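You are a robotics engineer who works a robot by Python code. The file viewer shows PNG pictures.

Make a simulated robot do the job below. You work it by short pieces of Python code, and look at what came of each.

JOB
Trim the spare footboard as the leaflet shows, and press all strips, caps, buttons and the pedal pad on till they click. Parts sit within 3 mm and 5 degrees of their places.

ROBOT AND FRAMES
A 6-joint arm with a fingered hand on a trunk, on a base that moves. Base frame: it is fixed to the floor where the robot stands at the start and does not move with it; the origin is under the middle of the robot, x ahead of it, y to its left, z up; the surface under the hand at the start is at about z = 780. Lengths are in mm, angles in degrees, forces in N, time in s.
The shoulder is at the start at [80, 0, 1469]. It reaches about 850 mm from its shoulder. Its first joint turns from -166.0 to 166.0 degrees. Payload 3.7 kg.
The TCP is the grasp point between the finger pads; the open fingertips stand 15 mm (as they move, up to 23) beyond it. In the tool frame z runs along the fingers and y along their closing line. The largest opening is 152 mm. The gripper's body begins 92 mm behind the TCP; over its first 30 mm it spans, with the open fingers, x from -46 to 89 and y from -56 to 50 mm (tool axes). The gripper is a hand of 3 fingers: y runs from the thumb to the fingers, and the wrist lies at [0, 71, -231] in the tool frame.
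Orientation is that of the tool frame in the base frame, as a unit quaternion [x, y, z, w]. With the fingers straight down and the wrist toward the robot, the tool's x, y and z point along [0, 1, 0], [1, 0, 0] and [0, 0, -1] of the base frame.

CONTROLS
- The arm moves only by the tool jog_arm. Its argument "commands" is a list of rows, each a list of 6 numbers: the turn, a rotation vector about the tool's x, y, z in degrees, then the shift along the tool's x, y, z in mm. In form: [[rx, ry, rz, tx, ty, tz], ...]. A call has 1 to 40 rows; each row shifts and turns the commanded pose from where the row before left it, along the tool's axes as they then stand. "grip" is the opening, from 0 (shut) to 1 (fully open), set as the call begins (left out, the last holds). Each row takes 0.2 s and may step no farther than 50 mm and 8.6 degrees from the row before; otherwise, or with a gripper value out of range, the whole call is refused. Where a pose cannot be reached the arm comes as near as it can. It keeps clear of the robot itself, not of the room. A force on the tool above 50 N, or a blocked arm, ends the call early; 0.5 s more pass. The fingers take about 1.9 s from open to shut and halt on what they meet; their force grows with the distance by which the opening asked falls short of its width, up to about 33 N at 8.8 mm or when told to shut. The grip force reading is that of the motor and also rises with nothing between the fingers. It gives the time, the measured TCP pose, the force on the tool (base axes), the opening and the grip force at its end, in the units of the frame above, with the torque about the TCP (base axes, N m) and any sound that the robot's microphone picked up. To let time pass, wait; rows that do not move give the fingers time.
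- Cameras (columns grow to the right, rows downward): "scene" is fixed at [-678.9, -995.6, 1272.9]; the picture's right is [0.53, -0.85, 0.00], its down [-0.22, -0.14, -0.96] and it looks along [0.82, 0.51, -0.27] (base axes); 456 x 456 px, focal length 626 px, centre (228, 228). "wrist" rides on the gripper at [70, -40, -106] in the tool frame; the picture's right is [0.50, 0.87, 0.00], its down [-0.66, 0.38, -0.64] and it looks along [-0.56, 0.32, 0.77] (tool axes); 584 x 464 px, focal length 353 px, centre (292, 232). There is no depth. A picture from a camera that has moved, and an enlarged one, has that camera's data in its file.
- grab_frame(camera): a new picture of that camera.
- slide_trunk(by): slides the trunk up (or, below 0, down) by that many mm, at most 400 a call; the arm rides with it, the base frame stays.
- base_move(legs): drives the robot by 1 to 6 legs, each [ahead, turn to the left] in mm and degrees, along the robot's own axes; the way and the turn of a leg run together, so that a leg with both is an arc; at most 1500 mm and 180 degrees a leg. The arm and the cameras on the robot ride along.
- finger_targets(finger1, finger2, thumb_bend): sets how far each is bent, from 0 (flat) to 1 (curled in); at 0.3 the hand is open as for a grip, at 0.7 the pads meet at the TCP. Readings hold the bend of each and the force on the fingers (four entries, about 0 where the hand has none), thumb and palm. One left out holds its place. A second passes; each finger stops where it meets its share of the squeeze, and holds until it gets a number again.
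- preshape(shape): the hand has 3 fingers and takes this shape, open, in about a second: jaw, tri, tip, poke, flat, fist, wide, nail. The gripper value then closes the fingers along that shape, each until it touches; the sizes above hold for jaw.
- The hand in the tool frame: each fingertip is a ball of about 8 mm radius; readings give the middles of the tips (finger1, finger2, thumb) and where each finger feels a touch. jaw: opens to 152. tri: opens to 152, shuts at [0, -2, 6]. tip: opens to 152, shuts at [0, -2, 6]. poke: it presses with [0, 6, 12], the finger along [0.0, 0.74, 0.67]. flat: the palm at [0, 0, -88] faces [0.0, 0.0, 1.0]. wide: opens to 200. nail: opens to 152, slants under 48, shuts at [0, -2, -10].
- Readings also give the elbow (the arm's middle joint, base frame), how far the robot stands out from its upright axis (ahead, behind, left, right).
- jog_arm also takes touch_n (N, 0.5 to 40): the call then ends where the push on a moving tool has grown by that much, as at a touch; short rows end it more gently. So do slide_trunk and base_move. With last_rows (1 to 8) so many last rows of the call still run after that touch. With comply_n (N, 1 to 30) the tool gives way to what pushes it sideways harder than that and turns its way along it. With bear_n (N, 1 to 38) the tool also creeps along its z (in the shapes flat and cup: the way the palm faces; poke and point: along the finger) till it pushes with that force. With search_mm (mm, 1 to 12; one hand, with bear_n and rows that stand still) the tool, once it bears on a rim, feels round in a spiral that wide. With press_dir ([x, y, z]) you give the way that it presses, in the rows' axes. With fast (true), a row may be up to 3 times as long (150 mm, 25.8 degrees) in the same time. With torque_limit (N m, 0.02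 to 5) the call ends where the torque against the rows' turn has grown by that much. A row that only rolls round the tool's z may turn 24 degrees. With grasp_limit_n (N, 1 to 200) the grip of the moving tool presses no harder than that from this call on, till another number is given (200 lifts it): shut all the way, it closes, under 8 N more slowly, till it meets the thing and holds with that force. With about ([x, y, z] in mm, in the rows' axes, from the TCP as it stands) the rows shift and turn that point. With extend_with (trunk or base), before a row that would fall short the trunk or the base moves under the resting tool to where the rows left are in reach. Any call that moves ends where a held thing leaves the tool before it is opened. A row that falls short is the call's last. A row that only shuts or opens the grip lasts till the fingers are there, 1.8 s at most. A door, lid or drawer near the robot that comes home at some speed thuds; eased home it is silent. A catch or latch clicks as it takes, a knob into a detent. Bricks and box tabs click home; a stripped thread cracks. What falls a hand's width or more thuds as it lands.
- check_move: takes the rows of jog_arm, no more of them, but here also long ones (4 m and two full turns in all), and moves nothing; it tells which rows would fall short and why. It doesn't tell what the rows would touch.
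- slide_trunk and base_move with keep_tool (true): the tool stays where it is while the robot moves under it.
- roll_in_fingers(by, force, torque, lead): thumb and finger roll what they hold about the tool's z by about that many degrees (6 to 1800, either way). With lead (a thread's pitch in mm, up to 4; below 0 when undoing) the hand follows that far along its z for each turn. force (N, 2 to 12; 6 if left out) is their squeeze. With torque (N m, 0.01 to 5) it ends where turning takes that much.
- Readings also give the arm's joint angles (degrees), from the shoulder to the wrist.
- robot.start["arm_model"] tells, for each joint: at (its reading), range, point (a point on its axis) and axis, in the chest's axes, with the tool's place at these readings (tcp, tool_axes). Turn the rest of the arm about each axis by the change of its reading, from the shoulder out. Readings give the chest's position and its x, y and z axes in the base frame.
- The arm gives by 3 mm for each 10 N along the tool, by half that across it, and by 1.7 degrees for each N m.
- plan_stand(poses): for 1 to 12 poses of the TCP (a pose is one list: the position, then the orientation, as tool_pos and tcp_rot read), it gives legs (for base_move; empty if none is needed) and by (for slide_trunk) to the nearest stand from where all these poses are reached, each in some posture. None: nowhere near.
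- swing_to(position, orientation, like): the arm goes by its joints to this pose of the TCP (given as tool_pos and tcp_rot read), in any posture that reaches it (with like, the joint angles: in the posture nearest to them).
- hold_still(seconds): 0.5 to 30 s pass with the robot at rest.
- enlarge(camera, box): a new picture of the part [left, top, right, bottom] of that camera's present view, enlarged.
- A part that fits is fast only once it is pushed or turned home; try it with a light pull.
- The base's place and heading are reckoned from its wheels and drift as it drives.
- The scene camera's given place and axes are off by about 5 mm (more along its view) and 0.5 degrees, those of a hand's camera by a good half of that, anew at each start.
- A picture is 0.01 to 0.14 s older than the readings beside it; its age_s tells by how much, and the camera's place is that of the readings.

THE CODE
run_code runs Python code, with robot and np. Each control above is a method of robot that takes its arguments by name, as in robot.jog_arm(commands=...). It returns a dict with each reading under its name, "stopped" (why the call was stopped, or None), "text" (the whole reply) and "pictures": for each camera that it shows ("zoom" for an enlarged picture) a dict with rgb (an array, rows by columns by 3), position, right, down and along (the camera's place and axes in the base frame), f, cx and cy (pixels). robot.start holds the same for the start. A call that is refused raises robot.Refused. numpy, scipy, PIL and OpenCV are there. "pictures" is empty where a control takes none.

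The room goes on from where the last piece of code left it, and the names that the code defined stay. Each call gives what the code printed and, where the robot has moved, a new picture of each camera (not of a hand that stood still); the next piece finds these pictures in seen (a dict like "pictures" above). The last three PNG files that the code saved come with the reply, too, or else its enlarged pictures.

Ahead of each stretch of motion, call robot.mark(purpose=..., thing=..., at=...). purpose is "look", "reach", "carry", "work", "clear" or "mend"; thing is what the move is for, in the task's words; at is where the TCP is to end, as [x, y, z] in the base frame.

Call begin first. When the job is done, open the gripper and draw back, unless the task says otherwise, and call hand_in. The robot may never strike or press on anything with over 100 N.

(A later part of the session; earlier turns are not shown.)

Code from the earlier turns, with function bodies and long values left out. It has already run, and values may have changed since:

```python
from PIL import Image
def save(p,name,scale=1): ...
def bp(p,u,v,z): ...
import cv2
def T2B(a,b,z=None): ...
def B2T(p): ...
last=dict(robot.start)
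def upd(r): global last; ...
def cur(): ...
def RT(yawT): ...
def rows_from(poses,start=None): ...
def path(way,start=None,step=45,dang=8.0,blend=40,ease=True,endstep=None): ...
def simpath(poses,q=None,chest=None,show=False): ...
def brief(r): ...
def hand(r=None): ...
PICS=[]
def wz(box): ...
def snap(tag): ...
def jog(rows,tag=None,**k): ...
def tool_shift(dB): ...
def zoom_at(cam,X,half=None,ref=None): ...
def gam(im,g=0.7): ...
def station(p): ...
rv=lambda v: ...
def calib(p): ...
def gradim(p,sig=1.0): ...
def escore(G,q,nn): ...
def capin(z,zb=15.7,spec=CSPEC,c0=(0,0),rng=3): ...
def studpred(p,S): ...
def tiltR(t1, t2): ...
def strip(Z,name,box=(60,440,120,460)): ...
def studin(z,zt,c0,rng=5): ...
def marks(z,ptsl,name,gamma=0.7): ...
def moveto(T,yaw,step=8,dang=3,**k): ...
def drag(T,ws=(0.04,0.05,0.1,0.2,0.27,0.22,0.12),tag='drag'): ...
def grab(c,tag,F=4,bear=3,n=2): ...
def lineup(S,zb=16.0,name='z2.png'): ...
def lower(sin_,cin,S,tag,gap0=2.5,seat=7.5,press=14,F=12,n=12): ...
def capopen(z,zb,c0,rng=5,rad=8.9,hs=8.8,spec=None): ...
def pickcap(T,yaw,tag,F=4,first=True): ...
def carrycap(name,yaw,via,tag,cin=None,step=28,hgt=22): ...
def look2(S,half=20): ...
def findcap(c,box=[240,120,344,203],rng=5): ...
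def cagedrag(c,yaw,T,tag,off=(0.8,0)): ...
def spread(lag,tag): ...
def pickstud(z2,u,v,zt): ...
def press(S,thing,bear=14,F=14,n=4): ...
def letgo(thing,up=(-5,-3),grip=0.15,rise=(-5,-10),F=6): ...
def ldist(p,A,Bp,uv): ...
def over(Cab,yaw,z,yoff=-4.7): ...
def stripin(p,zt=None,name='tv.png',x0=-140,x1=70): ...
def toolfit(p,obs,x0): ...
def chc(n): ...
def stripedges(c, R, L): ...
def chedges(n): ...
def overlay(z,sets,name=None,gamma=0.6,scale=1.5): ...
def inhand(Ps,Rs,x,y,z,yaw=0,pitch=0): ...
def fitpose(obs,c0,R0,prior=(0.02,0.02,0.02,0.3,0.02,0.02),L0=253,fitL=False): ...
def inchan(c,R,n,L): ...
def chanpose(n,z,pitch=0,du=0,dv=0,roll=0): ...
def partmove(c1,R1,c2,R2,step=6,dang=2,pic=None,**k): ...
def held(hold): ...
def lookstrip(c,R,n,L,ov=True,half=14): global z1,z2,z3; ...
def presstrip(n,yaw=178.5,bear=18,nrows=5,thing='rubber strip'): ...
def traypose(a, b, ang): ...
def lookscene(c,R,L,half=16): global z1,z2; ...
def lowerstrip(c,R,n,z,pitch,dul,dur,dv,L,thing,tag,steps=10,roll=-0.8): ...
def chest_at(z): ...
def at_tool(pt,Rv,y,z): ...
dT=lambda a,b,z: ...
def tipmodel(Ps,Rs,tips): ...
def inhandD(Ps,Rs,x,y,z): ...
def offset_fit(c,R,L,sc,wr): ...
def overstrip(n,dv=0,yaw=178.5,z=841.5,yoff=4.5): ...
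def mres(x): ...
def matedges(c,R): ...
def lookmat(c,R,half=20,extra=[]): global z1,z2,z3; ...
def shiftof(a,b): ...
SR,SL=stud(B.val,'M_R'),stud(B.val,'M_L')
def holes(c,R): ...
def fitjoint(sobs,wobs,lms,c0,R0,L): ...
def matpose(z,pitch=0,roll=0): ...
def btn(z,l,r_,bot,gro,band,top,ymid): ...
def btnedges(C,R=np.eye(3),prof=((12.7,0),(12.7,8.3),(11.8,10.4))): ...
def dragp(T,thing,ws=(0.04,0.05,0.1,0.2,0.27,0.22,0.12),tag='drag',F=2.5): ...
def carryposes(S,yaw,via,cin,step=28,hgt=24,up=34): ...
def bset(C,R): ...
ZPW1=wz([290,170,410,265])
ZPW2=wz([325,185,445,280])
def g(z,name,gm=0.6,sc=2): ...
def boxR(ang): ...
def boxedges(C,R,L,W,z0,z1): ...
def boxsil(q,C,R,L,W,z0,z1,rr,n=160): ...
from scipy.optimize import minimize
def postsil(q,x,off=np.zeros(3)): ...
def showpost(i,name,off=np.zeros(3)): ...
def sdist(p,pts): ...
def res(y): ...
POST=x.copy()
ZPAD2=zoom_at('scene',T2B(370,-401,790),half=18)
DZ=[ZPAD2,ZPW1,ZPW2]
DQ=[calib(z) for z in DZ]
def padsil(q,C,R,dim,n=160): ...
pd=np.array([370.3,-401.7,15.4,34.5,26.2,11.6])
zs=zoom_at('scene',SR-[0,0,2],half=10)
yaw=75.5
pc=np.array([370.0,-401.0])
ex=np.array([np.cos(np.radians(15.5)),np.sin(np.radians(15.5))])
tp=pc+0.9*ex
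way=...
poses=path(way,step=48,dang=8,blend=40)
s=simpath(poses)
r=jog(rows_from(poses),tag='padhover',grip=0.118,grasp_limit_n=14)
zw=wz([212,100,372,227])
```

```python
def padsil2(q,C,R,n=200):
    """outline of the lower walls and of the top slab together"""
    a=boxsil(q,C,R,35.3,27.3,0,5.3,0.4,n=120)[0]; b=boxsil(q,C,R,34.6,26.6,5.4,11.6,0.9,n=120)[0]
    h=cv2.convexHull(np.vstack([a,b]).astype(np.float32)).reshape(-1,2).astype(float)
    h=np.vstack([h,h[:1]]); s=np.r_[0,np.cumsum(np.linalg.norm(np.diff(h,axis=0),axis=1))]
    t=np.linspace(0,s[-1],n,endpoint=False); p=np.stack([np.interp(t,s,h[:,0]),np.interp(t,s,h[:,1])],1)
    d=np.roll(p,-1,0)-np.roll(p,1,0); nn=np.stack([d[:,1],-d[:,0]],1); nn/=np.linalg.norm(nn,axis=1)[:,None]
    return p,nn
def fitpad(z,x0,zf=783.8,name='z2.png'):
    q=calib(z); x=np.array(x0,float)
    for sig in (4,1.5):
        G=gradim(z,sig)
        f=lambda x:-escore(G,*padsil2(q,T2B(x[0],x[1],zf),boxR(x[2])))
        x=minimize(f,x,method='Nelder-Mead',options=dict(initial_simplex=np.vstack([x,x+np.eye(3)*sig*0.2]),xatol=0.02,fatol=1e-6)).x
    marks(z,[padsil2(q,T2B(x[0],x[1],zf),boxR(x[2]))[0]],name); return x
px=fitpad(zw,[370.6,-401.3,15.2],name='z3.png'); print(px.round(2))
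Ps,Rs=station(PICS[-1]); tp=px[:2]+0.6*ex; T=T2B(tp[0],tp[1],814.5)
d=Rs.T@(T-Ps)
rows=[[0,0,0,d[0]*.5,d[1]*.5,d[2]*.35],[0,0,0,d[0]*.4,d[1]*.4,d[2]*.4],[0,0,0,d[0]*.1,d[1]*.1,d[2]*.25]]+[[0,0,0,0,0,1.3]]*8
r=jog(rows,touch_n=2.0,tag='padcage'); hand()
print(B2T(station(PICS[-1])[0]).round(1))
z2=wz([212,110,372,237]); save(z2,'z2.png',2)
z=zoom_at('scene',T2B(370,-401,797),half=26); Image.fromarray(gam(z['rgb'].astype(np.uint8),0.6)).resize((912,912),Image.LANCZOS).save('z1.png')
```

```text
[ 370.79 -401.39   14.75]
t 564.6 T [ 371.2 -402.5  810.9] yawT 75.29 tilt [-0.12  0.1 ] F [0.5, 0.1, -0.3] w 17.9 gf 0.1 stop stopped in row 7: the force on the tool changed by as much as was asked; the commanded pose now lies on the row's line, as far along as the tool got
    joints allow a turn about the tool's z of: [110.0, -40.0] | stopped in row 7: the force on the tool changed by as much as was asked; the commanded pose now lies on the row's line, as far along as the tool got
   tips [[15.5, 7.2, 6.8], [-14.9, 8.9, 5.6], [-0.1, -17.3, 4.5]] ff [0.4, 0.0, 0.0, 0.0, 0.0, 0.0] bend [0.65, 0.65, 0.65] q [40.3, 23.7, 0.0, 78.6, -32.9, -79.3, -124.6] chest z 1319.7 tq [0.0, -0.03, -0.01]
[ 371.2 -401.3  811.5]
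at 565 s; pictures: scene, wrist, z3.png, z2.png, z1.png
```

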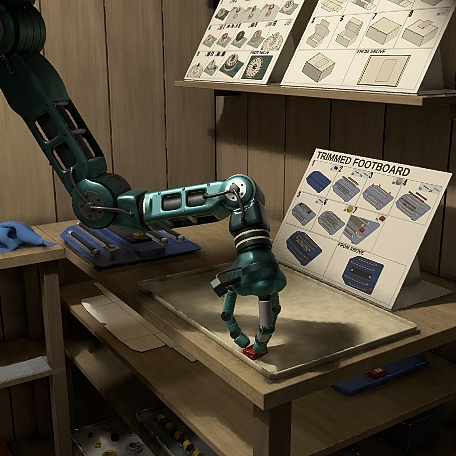

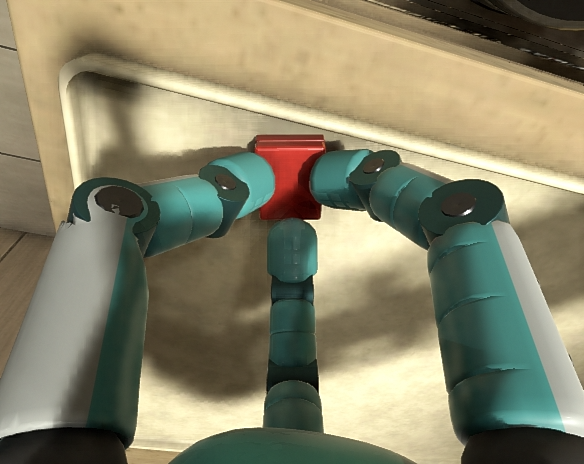

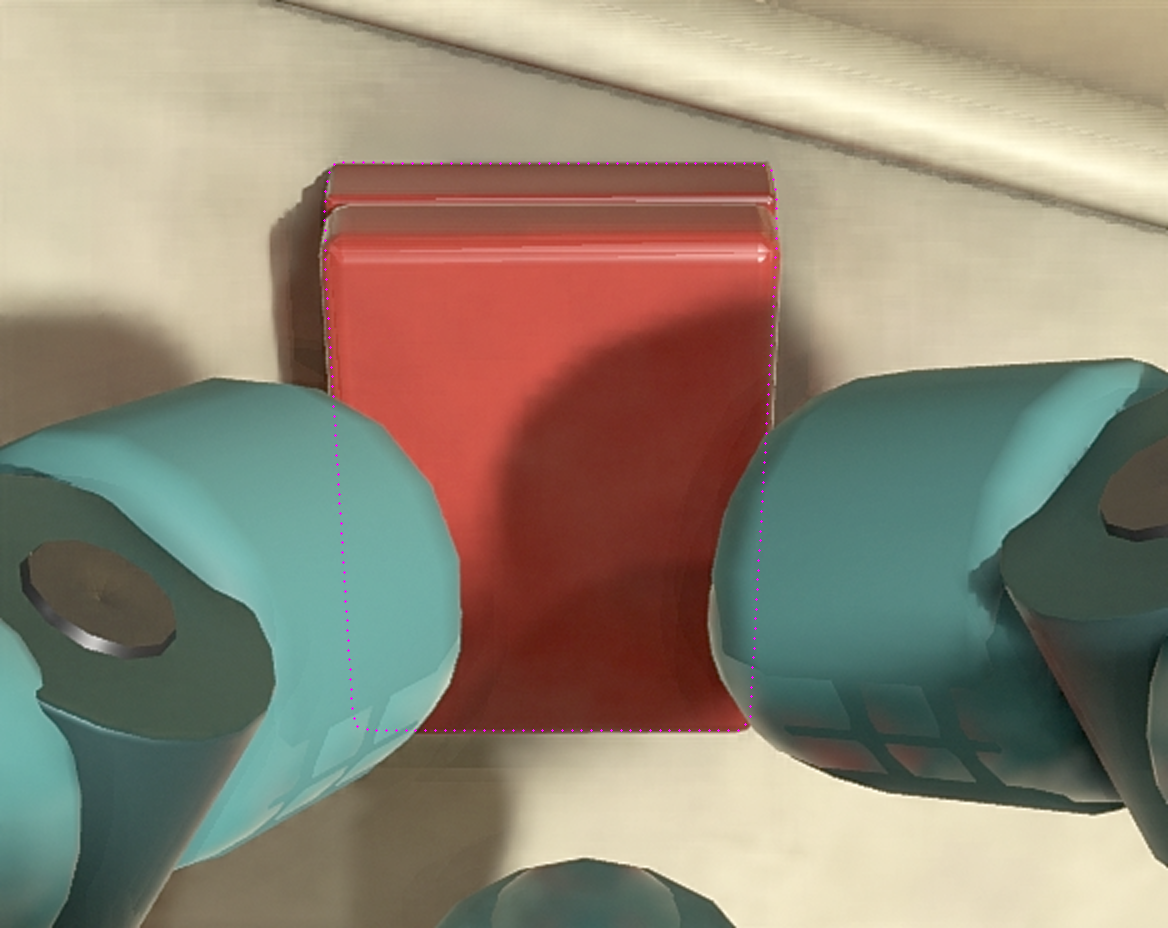

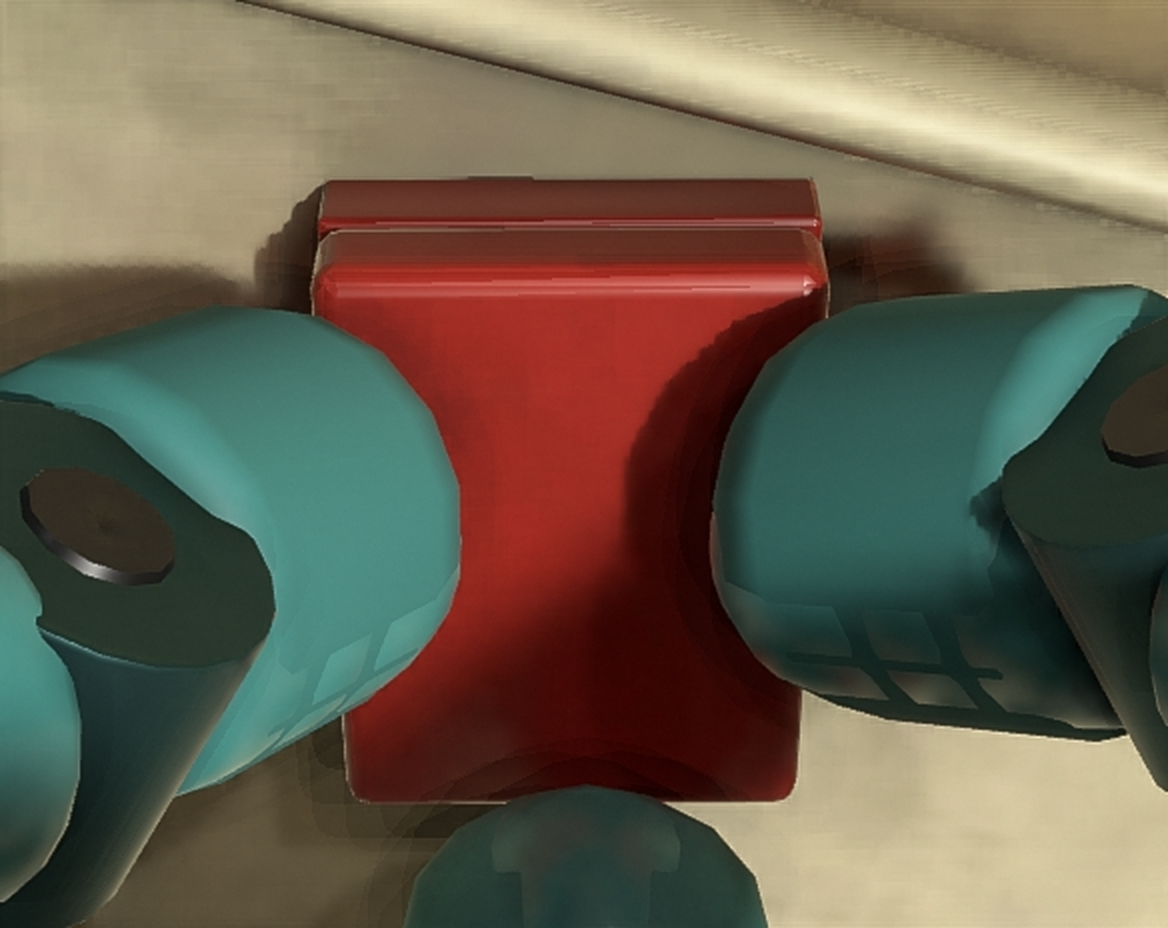

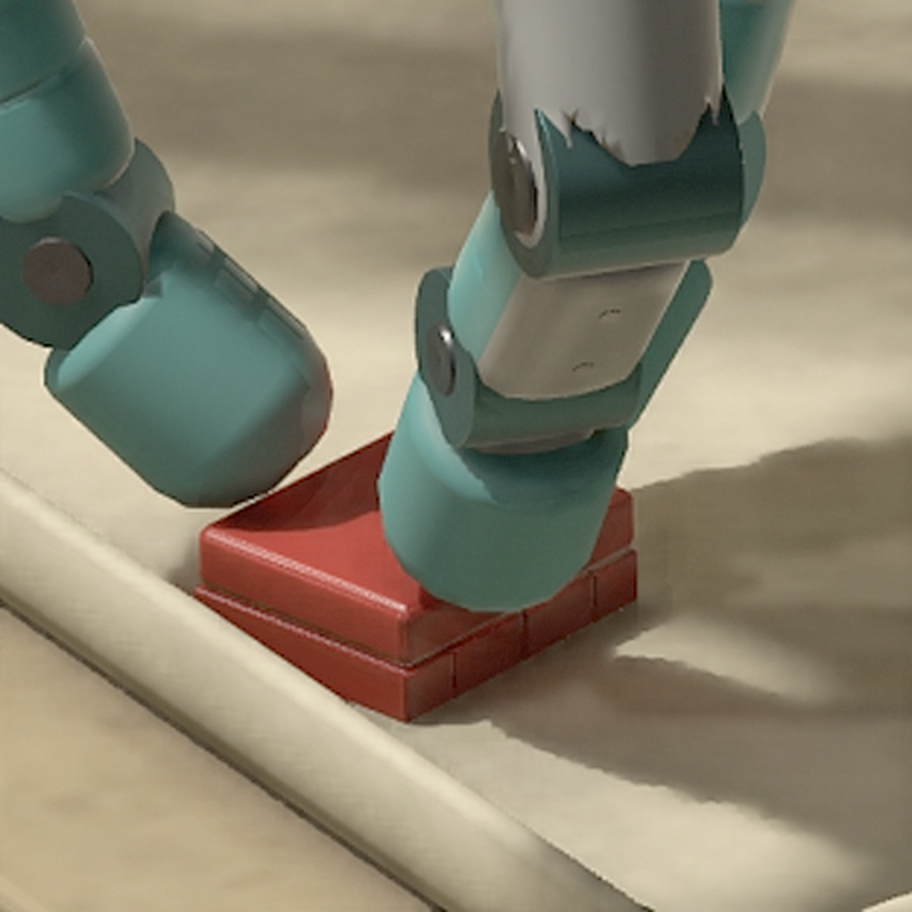

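```python
r=dragp((386,-398),'pedal pad',ws=(0.0,0.03,0.06,0.12,0.2,0.26,0.21,0.12),tag='paddrag',F=2.5)
Tt=B2T(station(PICS[-1])[0]); print(Tt.round(1))
zw=wz([212,100,372,227]); px=fitpad(zw,[Tt[0]-1.2,Tt[1]-0.4,15]); print(px.round(2))
z=zoom_at('scene',T2B(380,-400,797),half=26); Image.fromarray(gam(z['rgb'].astype(np.uint8),0.6)).resize((912,912),Image.LANCZOS).save('z1.png')
```

```text
t 566.7 T [ 386.5 -397.6  811.3] yawT 75.29 tilt [-0.13  0.22] F [-0.3, 0.5, 0.1] w 18.8 gf 0.1 stop None
    touch: [[14.6, 6.6, 14.8], -, -] | joints allow a turn about the tool's z of: [90.0, -40.0]
   tips [[14.7, 8.9, 6.1], [-14.9, 8.9, 5.6], [-0.2, -18.3, 6.2]] ff [0.6, 0.0, 0.1, 0.0, 0.0, 0.0] bend [0.65, 0.65, 0.65] q [38.5, 25.1, 0.0, 76.2, -33.6, -79.4, -122.6] chest z 1319.7 tq [0.0, 0.01, -0.02]
[ 386.3 -397.5  811. ]
[ 382.41 -400.35    2.74]
at 567 s; pictures: scene, wrist, z2.png, z1.png
```

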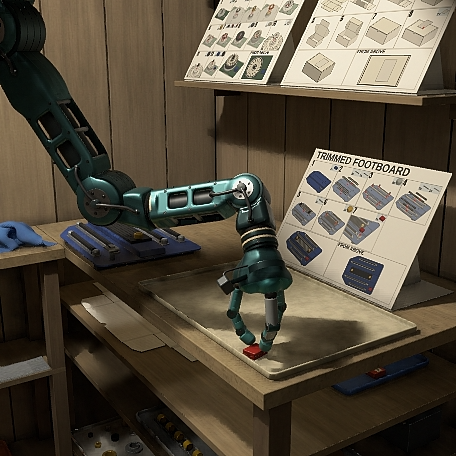

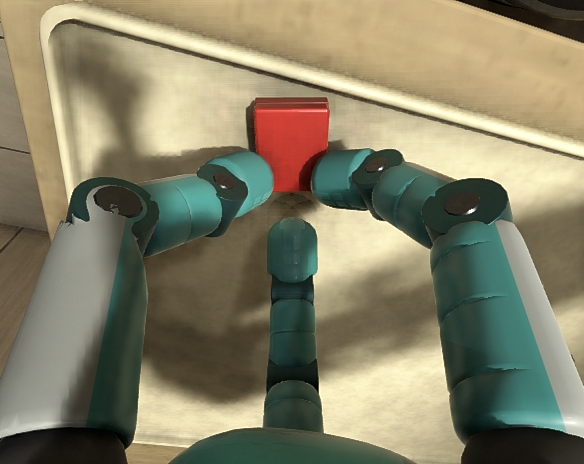

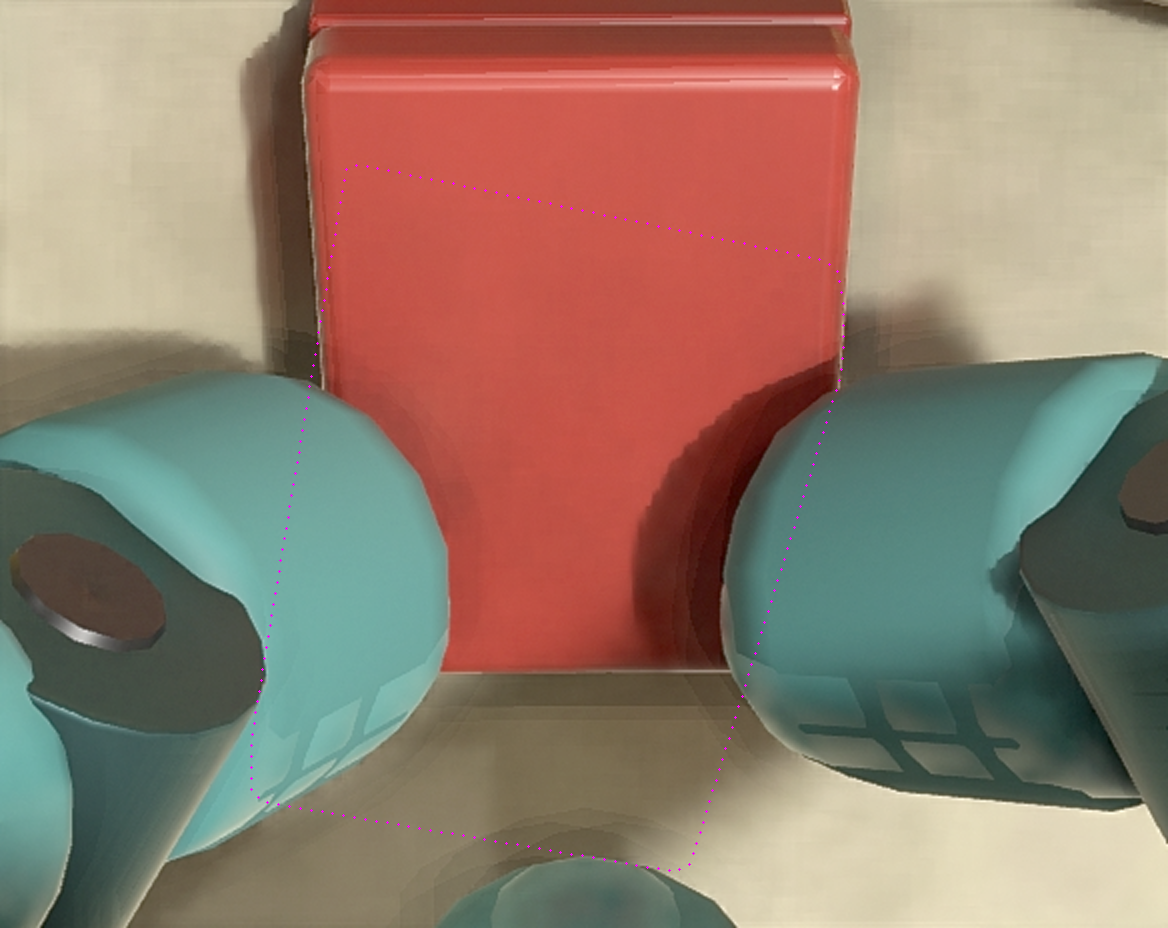

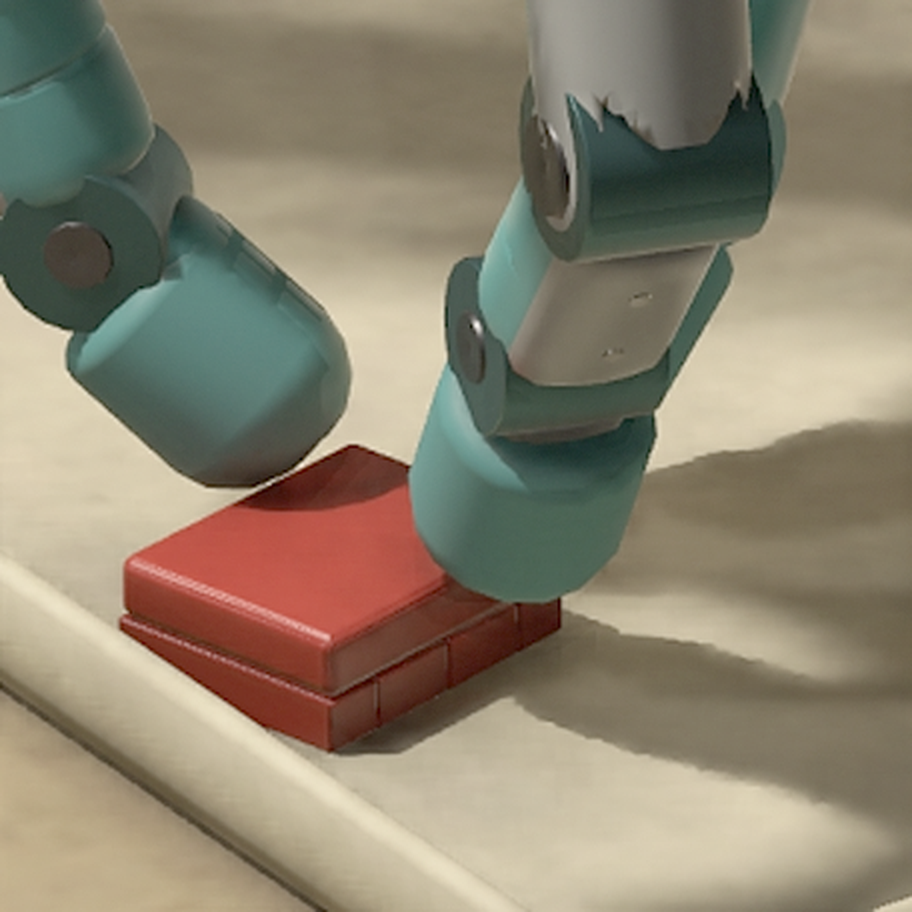

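```python
zw=wz([212,80,372,207]); px=fitpad(zw,[370.8,-401.4,14.8]); print(px.round(2))
zr=wz([200,40,420,215]); q=calib(zr); save(zr,'z1.png',2)
```

```text
[ 370.04 -400.69   14.93]
at 567 s; pictures: z2.png, z1.png
```

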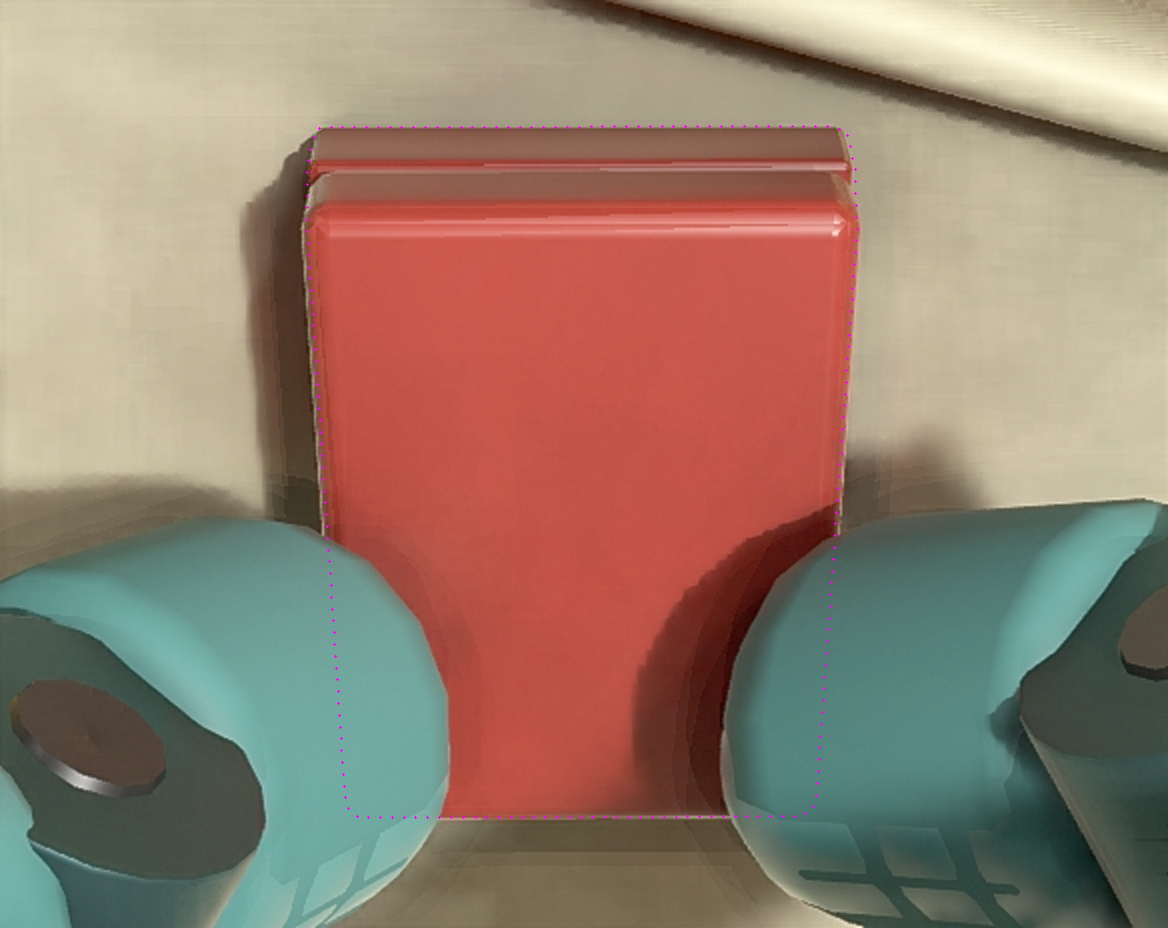

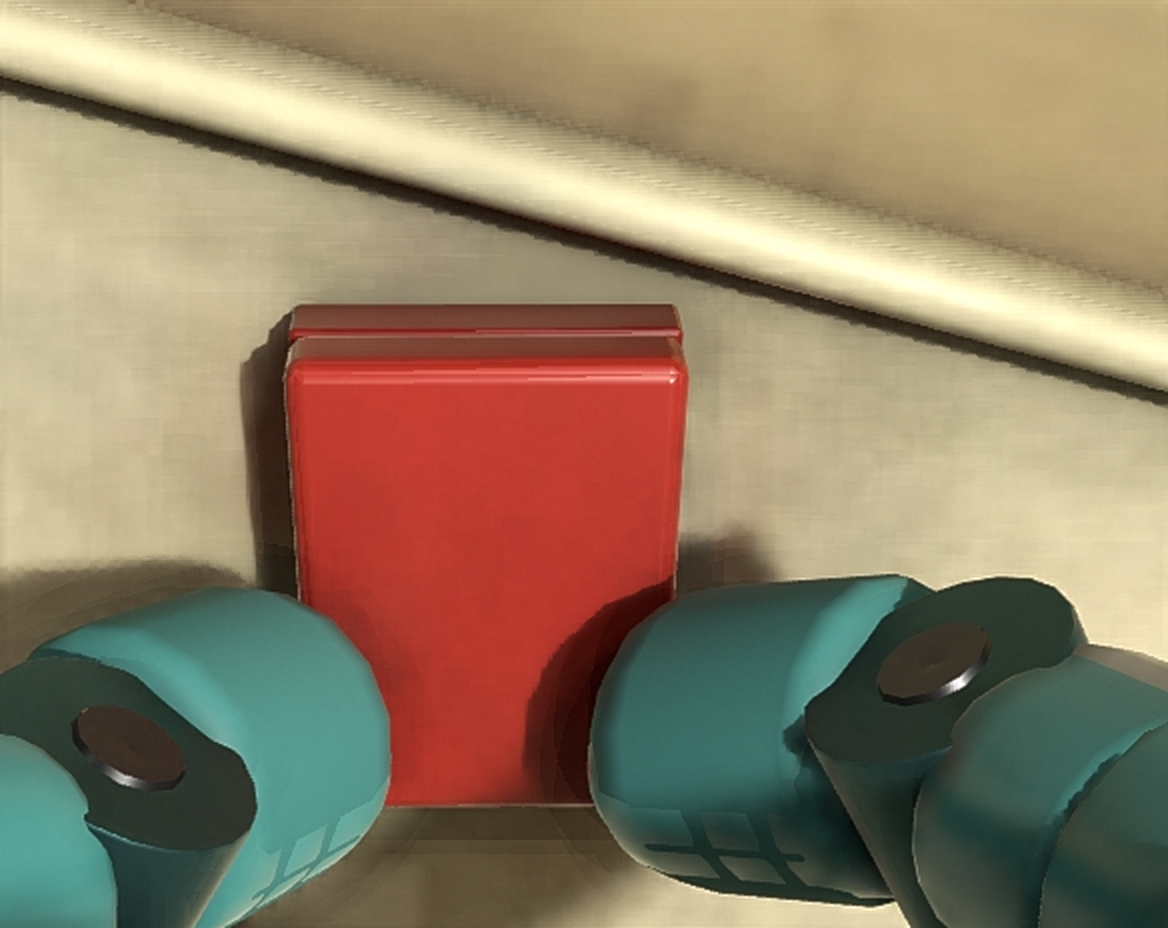

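```python
for uv in ((600,243),(1100,373)): print('rim',B2T(bp(q,uv[0]/2,uv[1]/2,793.0)).round(1))
Ps,Rs=station(PICS[-1]); ex=np.array([np.cos(np.radians(px[2])),np.sin(np.radians(px[2]))]); ey=np.array([-ex[1],ex[0]])
rel=B2T(Ps)[:2]-px[:2]; print('hand rel pad',rel@ex,rel@ey, 'pad in tool',(Rs.T@(T2B(px[0],px[1],783.8)-Ps)).round(2))
dd=(10.3-rel@ex)*ex
d=Rs.T@dT(dd[0],dd[1],0)
robot.mark(purpose='mend',thing='pedal pad (did not slide; grip it off-centre)',at=T2B(*(px[:2]+10.3*ex),800).tolist())
rows=[[0,0,0,0,0,-1.2],[0,0,0,d[0]*.4,d[1]*.4,0],[0,0,0,d[0]*.45,d[1]*.45,2],[0,0,0,d[0]*.15,d[1]*.15,3],[0,0,0,0,0,3]]+[[0,0,0,0,0,1.3]]*6
r=jog(rows,grip=0.25,grasp_limit_n=12,touch_n=2.0,tag='padopen'); hand()
Tt=B2T(station(PICS[-1])[0]); print(Tt.round(1))
zw=wz([202,85,382,228]); px2=fitpad(zw,px); print(px2.round(2))
z=zoom_at('scene',T2B(375,-400,797),half=28); Image.fromarray(gam(z['rgb'].astype(np.uint8),0.6)).resize((912,912),Image.LANCZOS).save('z1.png')
```

```text
rim [ 344.5 -400.   793. ]
rim [ 343.9 -364.9  793. ]
hand rel pad 16.5398254420854 -1.0985147354081557 pad in tool [14.81 -7.28 27.25]
t 569.3 T [ 380.  -401.1  799.2] yawT 75.29 tilt [-0.13  0.22] F [0.2, 0.2, 1.4] w 38.0 gf 0.0 stop stopped in row 10: the force on the tool changed by as much as was asked; the commanded pose now lies on the row's line, as far along as the tool got
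    touch: [[22.1, 14.3, 15.8], -, -] | joints allow a turn about the tool's z of: [90.0, -40.0] | stopped in row 10: the force on the tool changed by as much as was asked; the commanded pose now lies on the row's line, as far along as the tool got
   tips [[24.2, 14.4, 6.2], [-22.9, 14.0, 6.6], [0.3, -27.3, 5.8]] ff [0.2, 0.0, 0.0, 0.0, 0.0, 0.0] bend [0.6, 0.6, 0.6] q [39.3, 24.4, 0.0, 74.8, -33.6, -77.2, -122.1] chest z 1319.7 tq [0.0, -0.03, -0.02]
[ 380.  -400.   799.9]
[ 370.   -400.97   14.93]
at 569 s; pictures: scene, wrist, z2.png, z1.png
```

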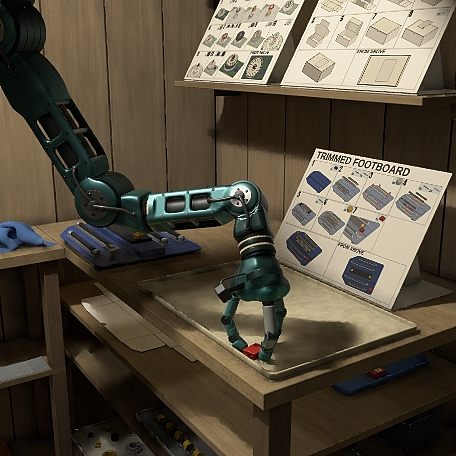

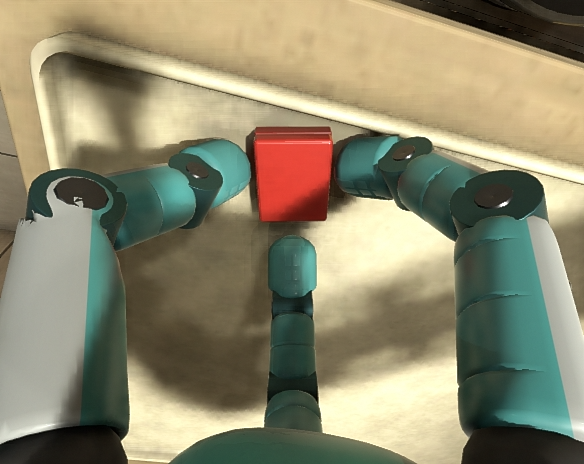

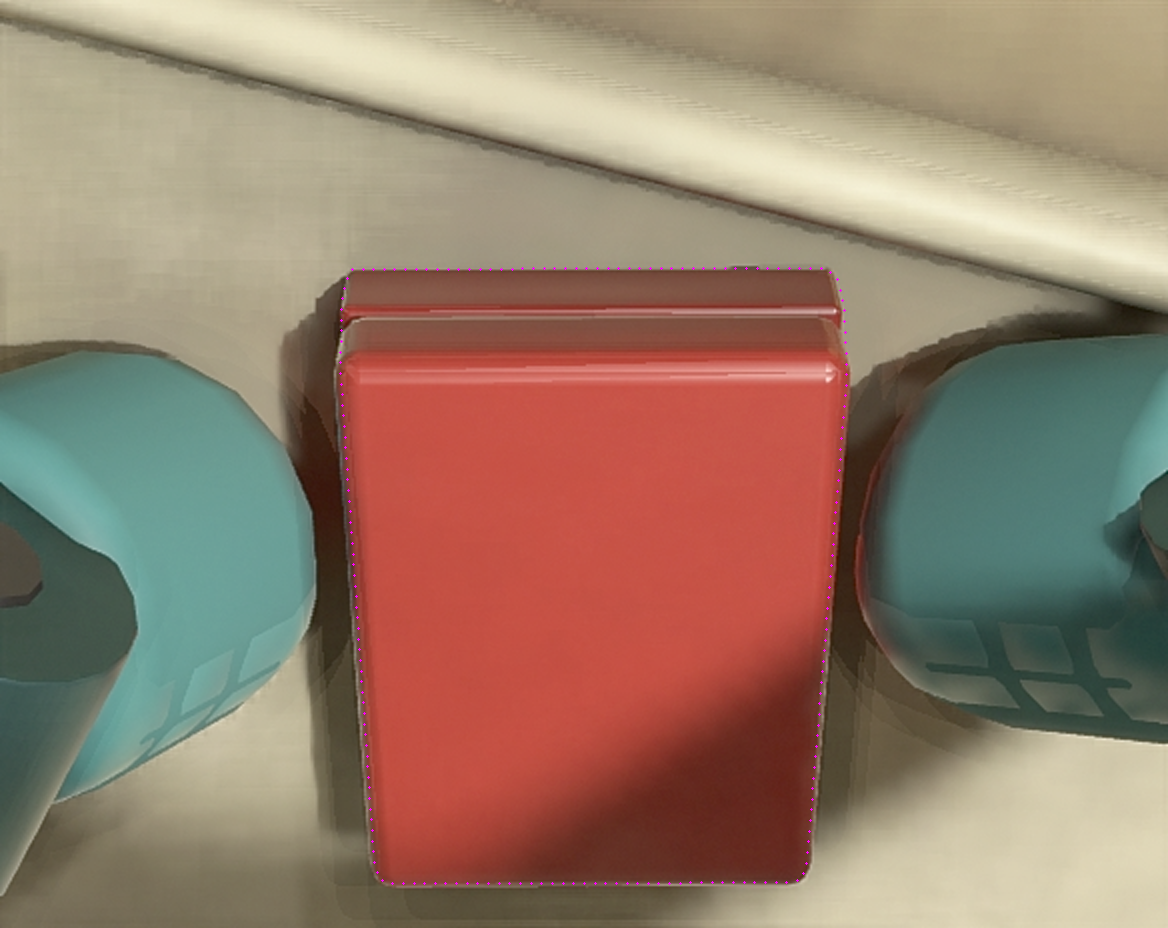

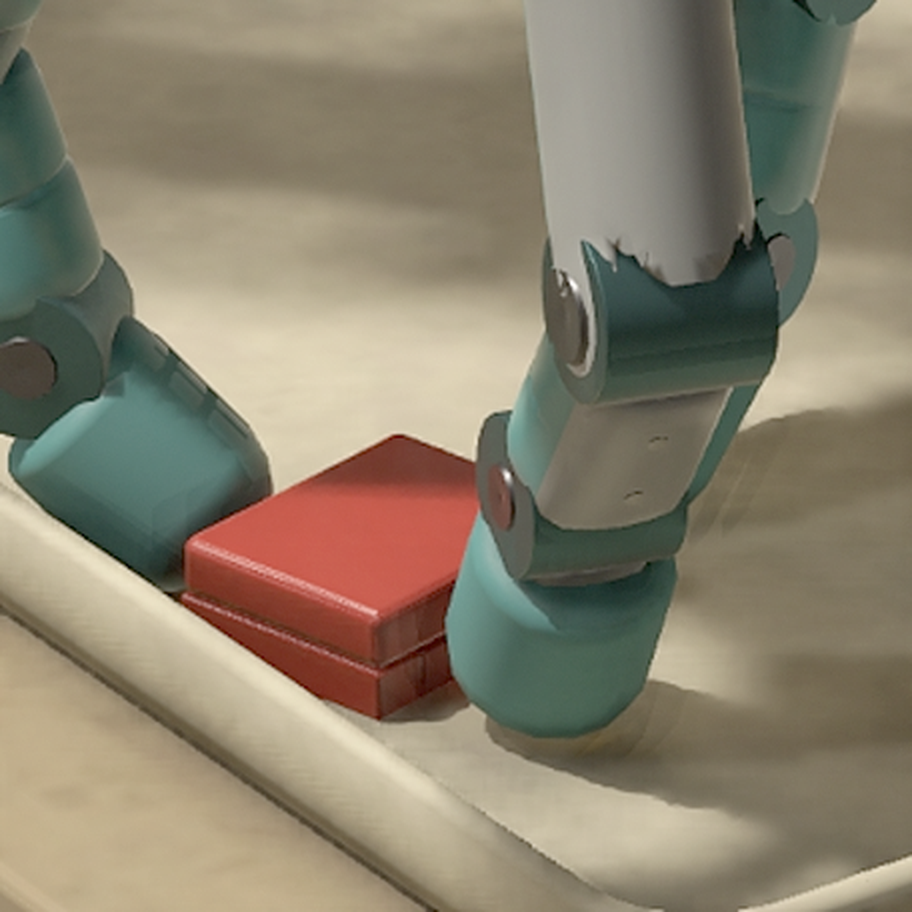

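```python
robot.mark(purpose='reach',thing='pedal pad',at=cur()[0].tolist())
r=jog([[0,0,0,0,0,0]]*3,grip=0.0,grasp_limit_n=5,bear_n=2,tag='padgrip'); hand()
print('tip radii',np.linalg.norm(np.array(r['fingertips'])[:,:2],axis=1).round(1))
Tt=B2T(station(PICS[-1])[0]); print(Tt.round(1))
zw=wz([202,95,382,238]); px3=fitpad(zw,px2); print(px3.round(2))
z=zoom_at('scene',T2B(375,-400,797),half=28); Image.fromarray(gam(z['rgb'].astype(np.uint8),0.6)).resize((912,912),Image.LANCZOS).save('z1.png')
```

```text
t 570.8 T [ 380.6 -401.1  799.1] yawT 75.29 tilt [-0.12  0.1 ] F [0.8, -0.4, 1.7] w 25.7 gf 0.1 stop None
    mean force: [0.48, -0.11, 1.26] | touch: [-, [-6.7, 3.9, 14.7], -] | joints allow a turn about the tool's z of: [90.0, -40.0]
   tips [[22.0, 13.3, 6.1], [-8.9, 4.8, 5.2], [-0.1, -25.0, 6.1]] ff [0.0, 2.4, 0.0, 0.0, 0.2, 0.1] bend [0.61, 0.69, 0.61] q [39.3, 24.4, 0.0, 74.7, -33.6, -77.0, -122.0] chest z 1319.7 tq [-0.03, -0.03, 0.01]
tip radii [25.7 10.1 25. ]
[ 380.5 -400.   799.8]
[ 370.34 -400.89   14.09]
at 571 s; pictures: scene, wrist, z2.png, z1.png
```

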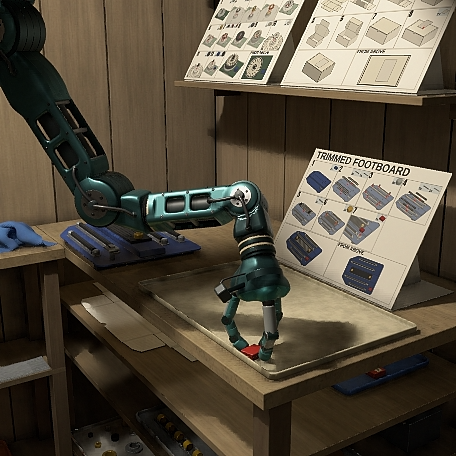

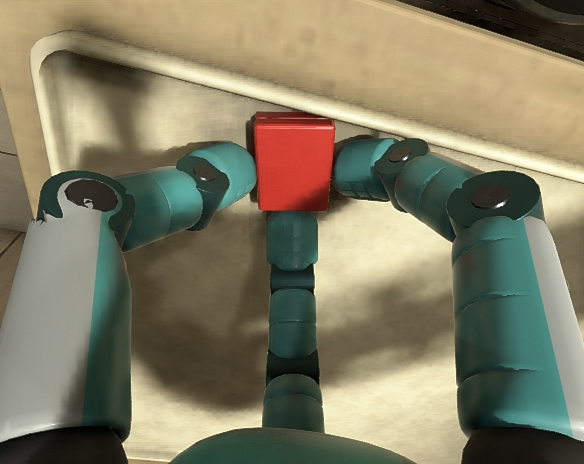

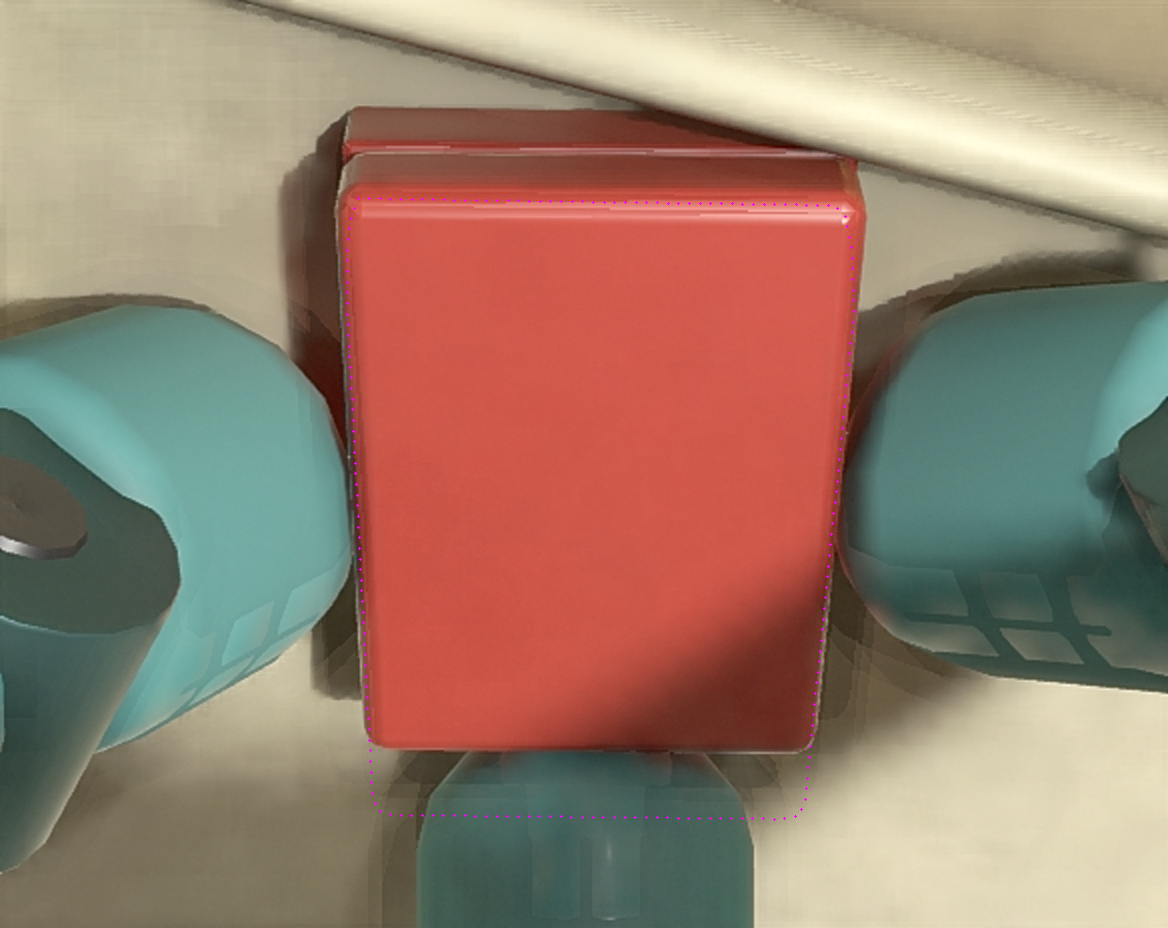

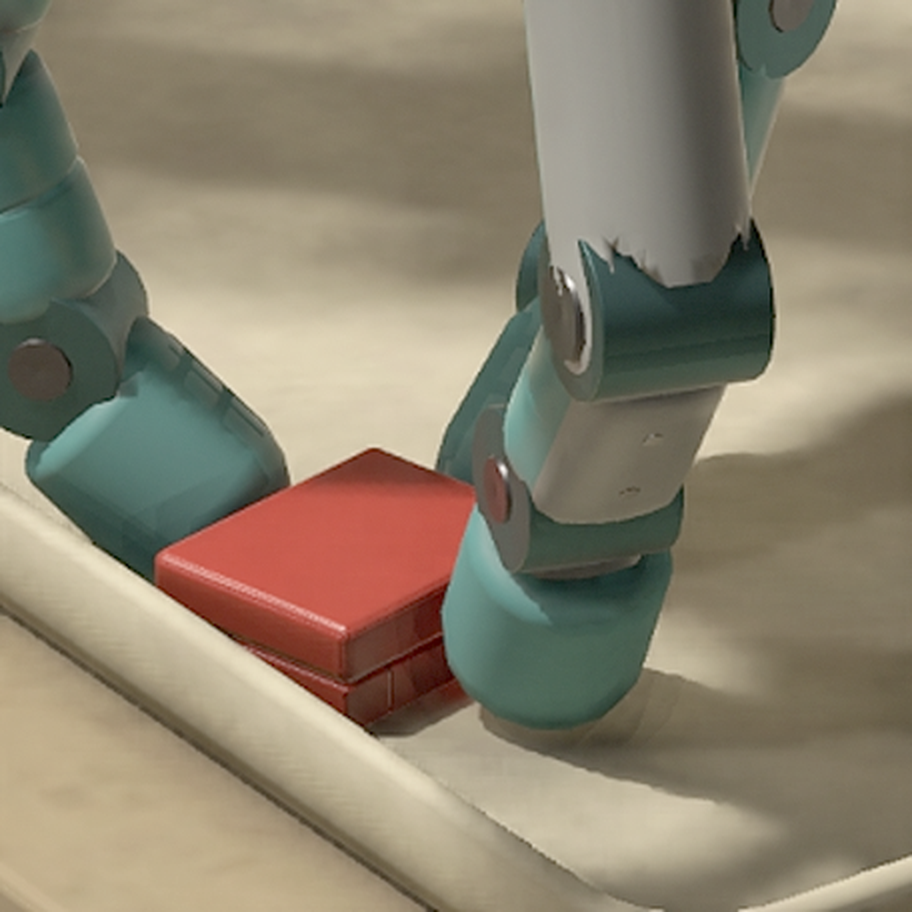

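```python
r=jog([[0,0,0,0,0,-0.6],[0,0,0,0,0,0],[0,0,0,0,0,0]],tag='padgrip2'); hand()
print('tip radii',np.linalg.norm(np.array(r['fingertips'])[:,:2],axis=1).round(1))
Tt=B2T(station(PICS[-1])[0]); print(Tt.round(1))
zw=wz([202,85,382,228]); px3=fitpad(zw,[365.6,-402,14.2]); print(px3.round(2))
```

```text
t 571.5 T [ 380.9 -399.9  799.4] yawT 75.29 tilt [-0.12  0.1 ] F [1.4, -1.7, 0.0] w 25.1 gf 3.9 stop None
    mean force: [1.57, -1.12, 0.45] | touch: [[16.8, 5.4, 5.0], [-0.7, 1.2, 4.9], [3.6, -17.5, 6.9]] | joints allow a turn about the tool's z of: [90.0, -40.0]
   tips [[20.5, 11.7, 5.5], [-7.0, 4.8, 4.5], [0.4, -22.6, 6.3]] ff [2.0, 2.2, 0.0, 0.0, 3.2, 0.0] bend [0.62, 0.7, 0.62] q [39.3, 24.3, 0.0, 74.8, -33.6, -77.1, -122.0] chest z 1319.7 tq [-0.04, -0.02, 0.02]
tip radii [23.6  8.5 22.6]
[ 381.4 -400.   799.6]
[ 365.43 -402.69   13.96]
at 572 s; pictures: scene, wrist, z2.png
```

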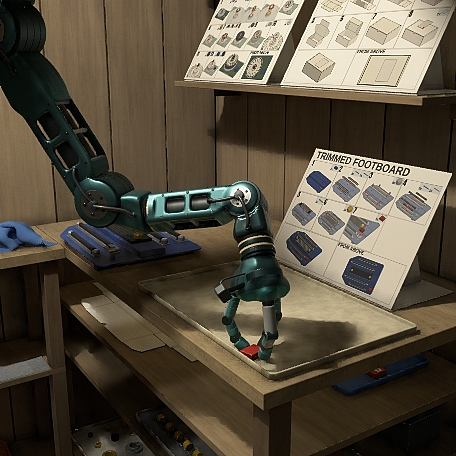

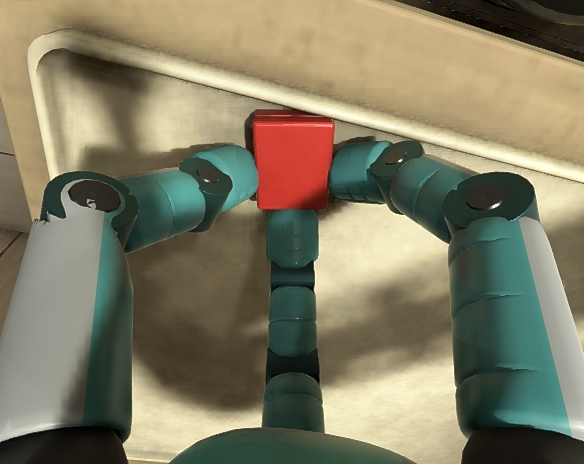

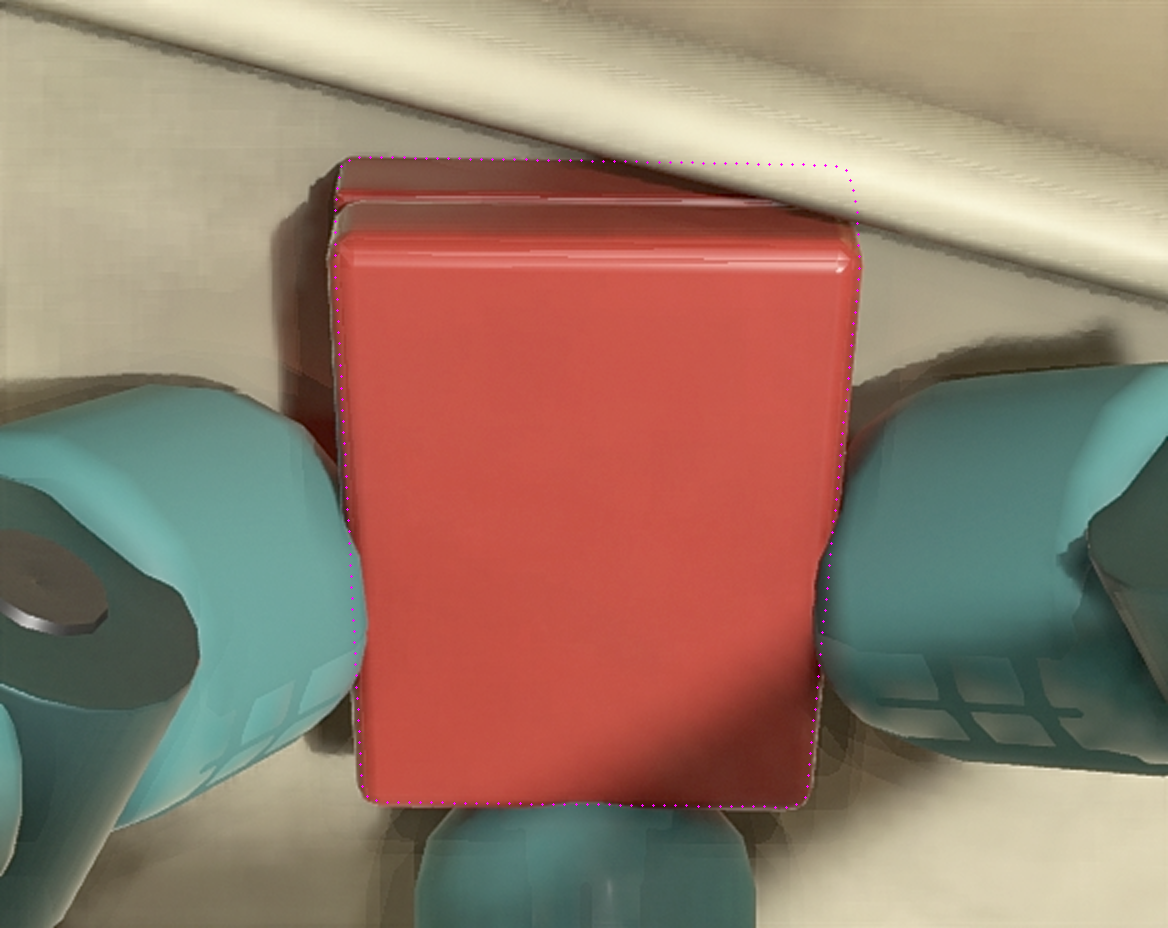

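```python
PP=T2B(POST[0],POST[1],POST[2])
robot.mark(purpose='carry',thing='pedal pad',at=(T2B(POST[0]+0.4,POST[1]+16,POST[2]+16)).tolist())
d=np.array(tool_shift(dT(2.5,0.6,0)))
r=jog([[0,0,0,d[0]*.6,d[1]*.6,-2],[0,0,0,d[0]*.4,d[1]*.4,-6],[0,0,0,0,0,-8],[0,0,0,0,0,-6]],tag='padlift'); hand()
Ps,Rs=station(PICS[-1]); Tt=B2T(Ps); print(Tt.round(1))
zw=wz([202,85,382,228]); zs=zoom_at('scene',T2B(372,-401,815),half=28)
def padin(Ps,Rs,v):
    """v: along (toward the camera side), lateral, bottom z in the tool, yaw, pitch, roll"""
    e=np.array([np.cos(np.radians(-30)),np.sin(np.radians(-30)),0]); zt=np.array([0,0,-1.]); A=np.stack([-e,np.cross(zt,-e),zt],1)
    return Ps+Rs@(e*v[0]+A[:,1]*v[1]+np.array([0,0,v[2]])), Rs@A@rv([0,0,v[3]])@rv([0,v[4],0])@rv([v[5],0,0])
v=np.array([16.1,-1.0,15.8,-1.2,0,0.]); C,Rm=padin(Ps,Rs,v); print(B2T(C).round(1),B2T(Rm[:,0]).round(3))
marks(zw,[padsil2(calib(zw),C,Rm)[0]],'z2.png'); marks(zs,[padsil2(calib(zs),C,Rm)[0]],'z1.png')
```

```text
t 572.8 T [ 383.6 -398.8  821.7] yawT 75.29 tilt [-0.12  0.1 ] F [0.5, -0.1, -0.1] w 25.1 gf 3.3 stop None
    touch: [[17.4, 6.6, 5.6], [-1.0, 1.2, 6.3], [2.4, -16.4, 6.3]] | joints allow a turn about the tool's z of: [100.0, -40.0]
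   tips [[21.3, 12.1, 6.4], [-7.0, 4.8, 4.5], [0.4, -22.6, 6.3]] ff [2.1, 2.0, 0.0, 0.0, 2.2, 0.0] bend [0.62, 0.7, 0.62] q [39.0, 24.9, 0.0, 78.7, -33.2, -81.0, -124.2] chest z 1319.7 tq [0.01, 0.01, 0.02]
[ 383.3 -399.1  821.9]
[ 368.  -404.3  806.1] [ 0.97  0.24 -0.  ]
at 573 s; pictures: scene, wrist, z2.png, z1.png
```

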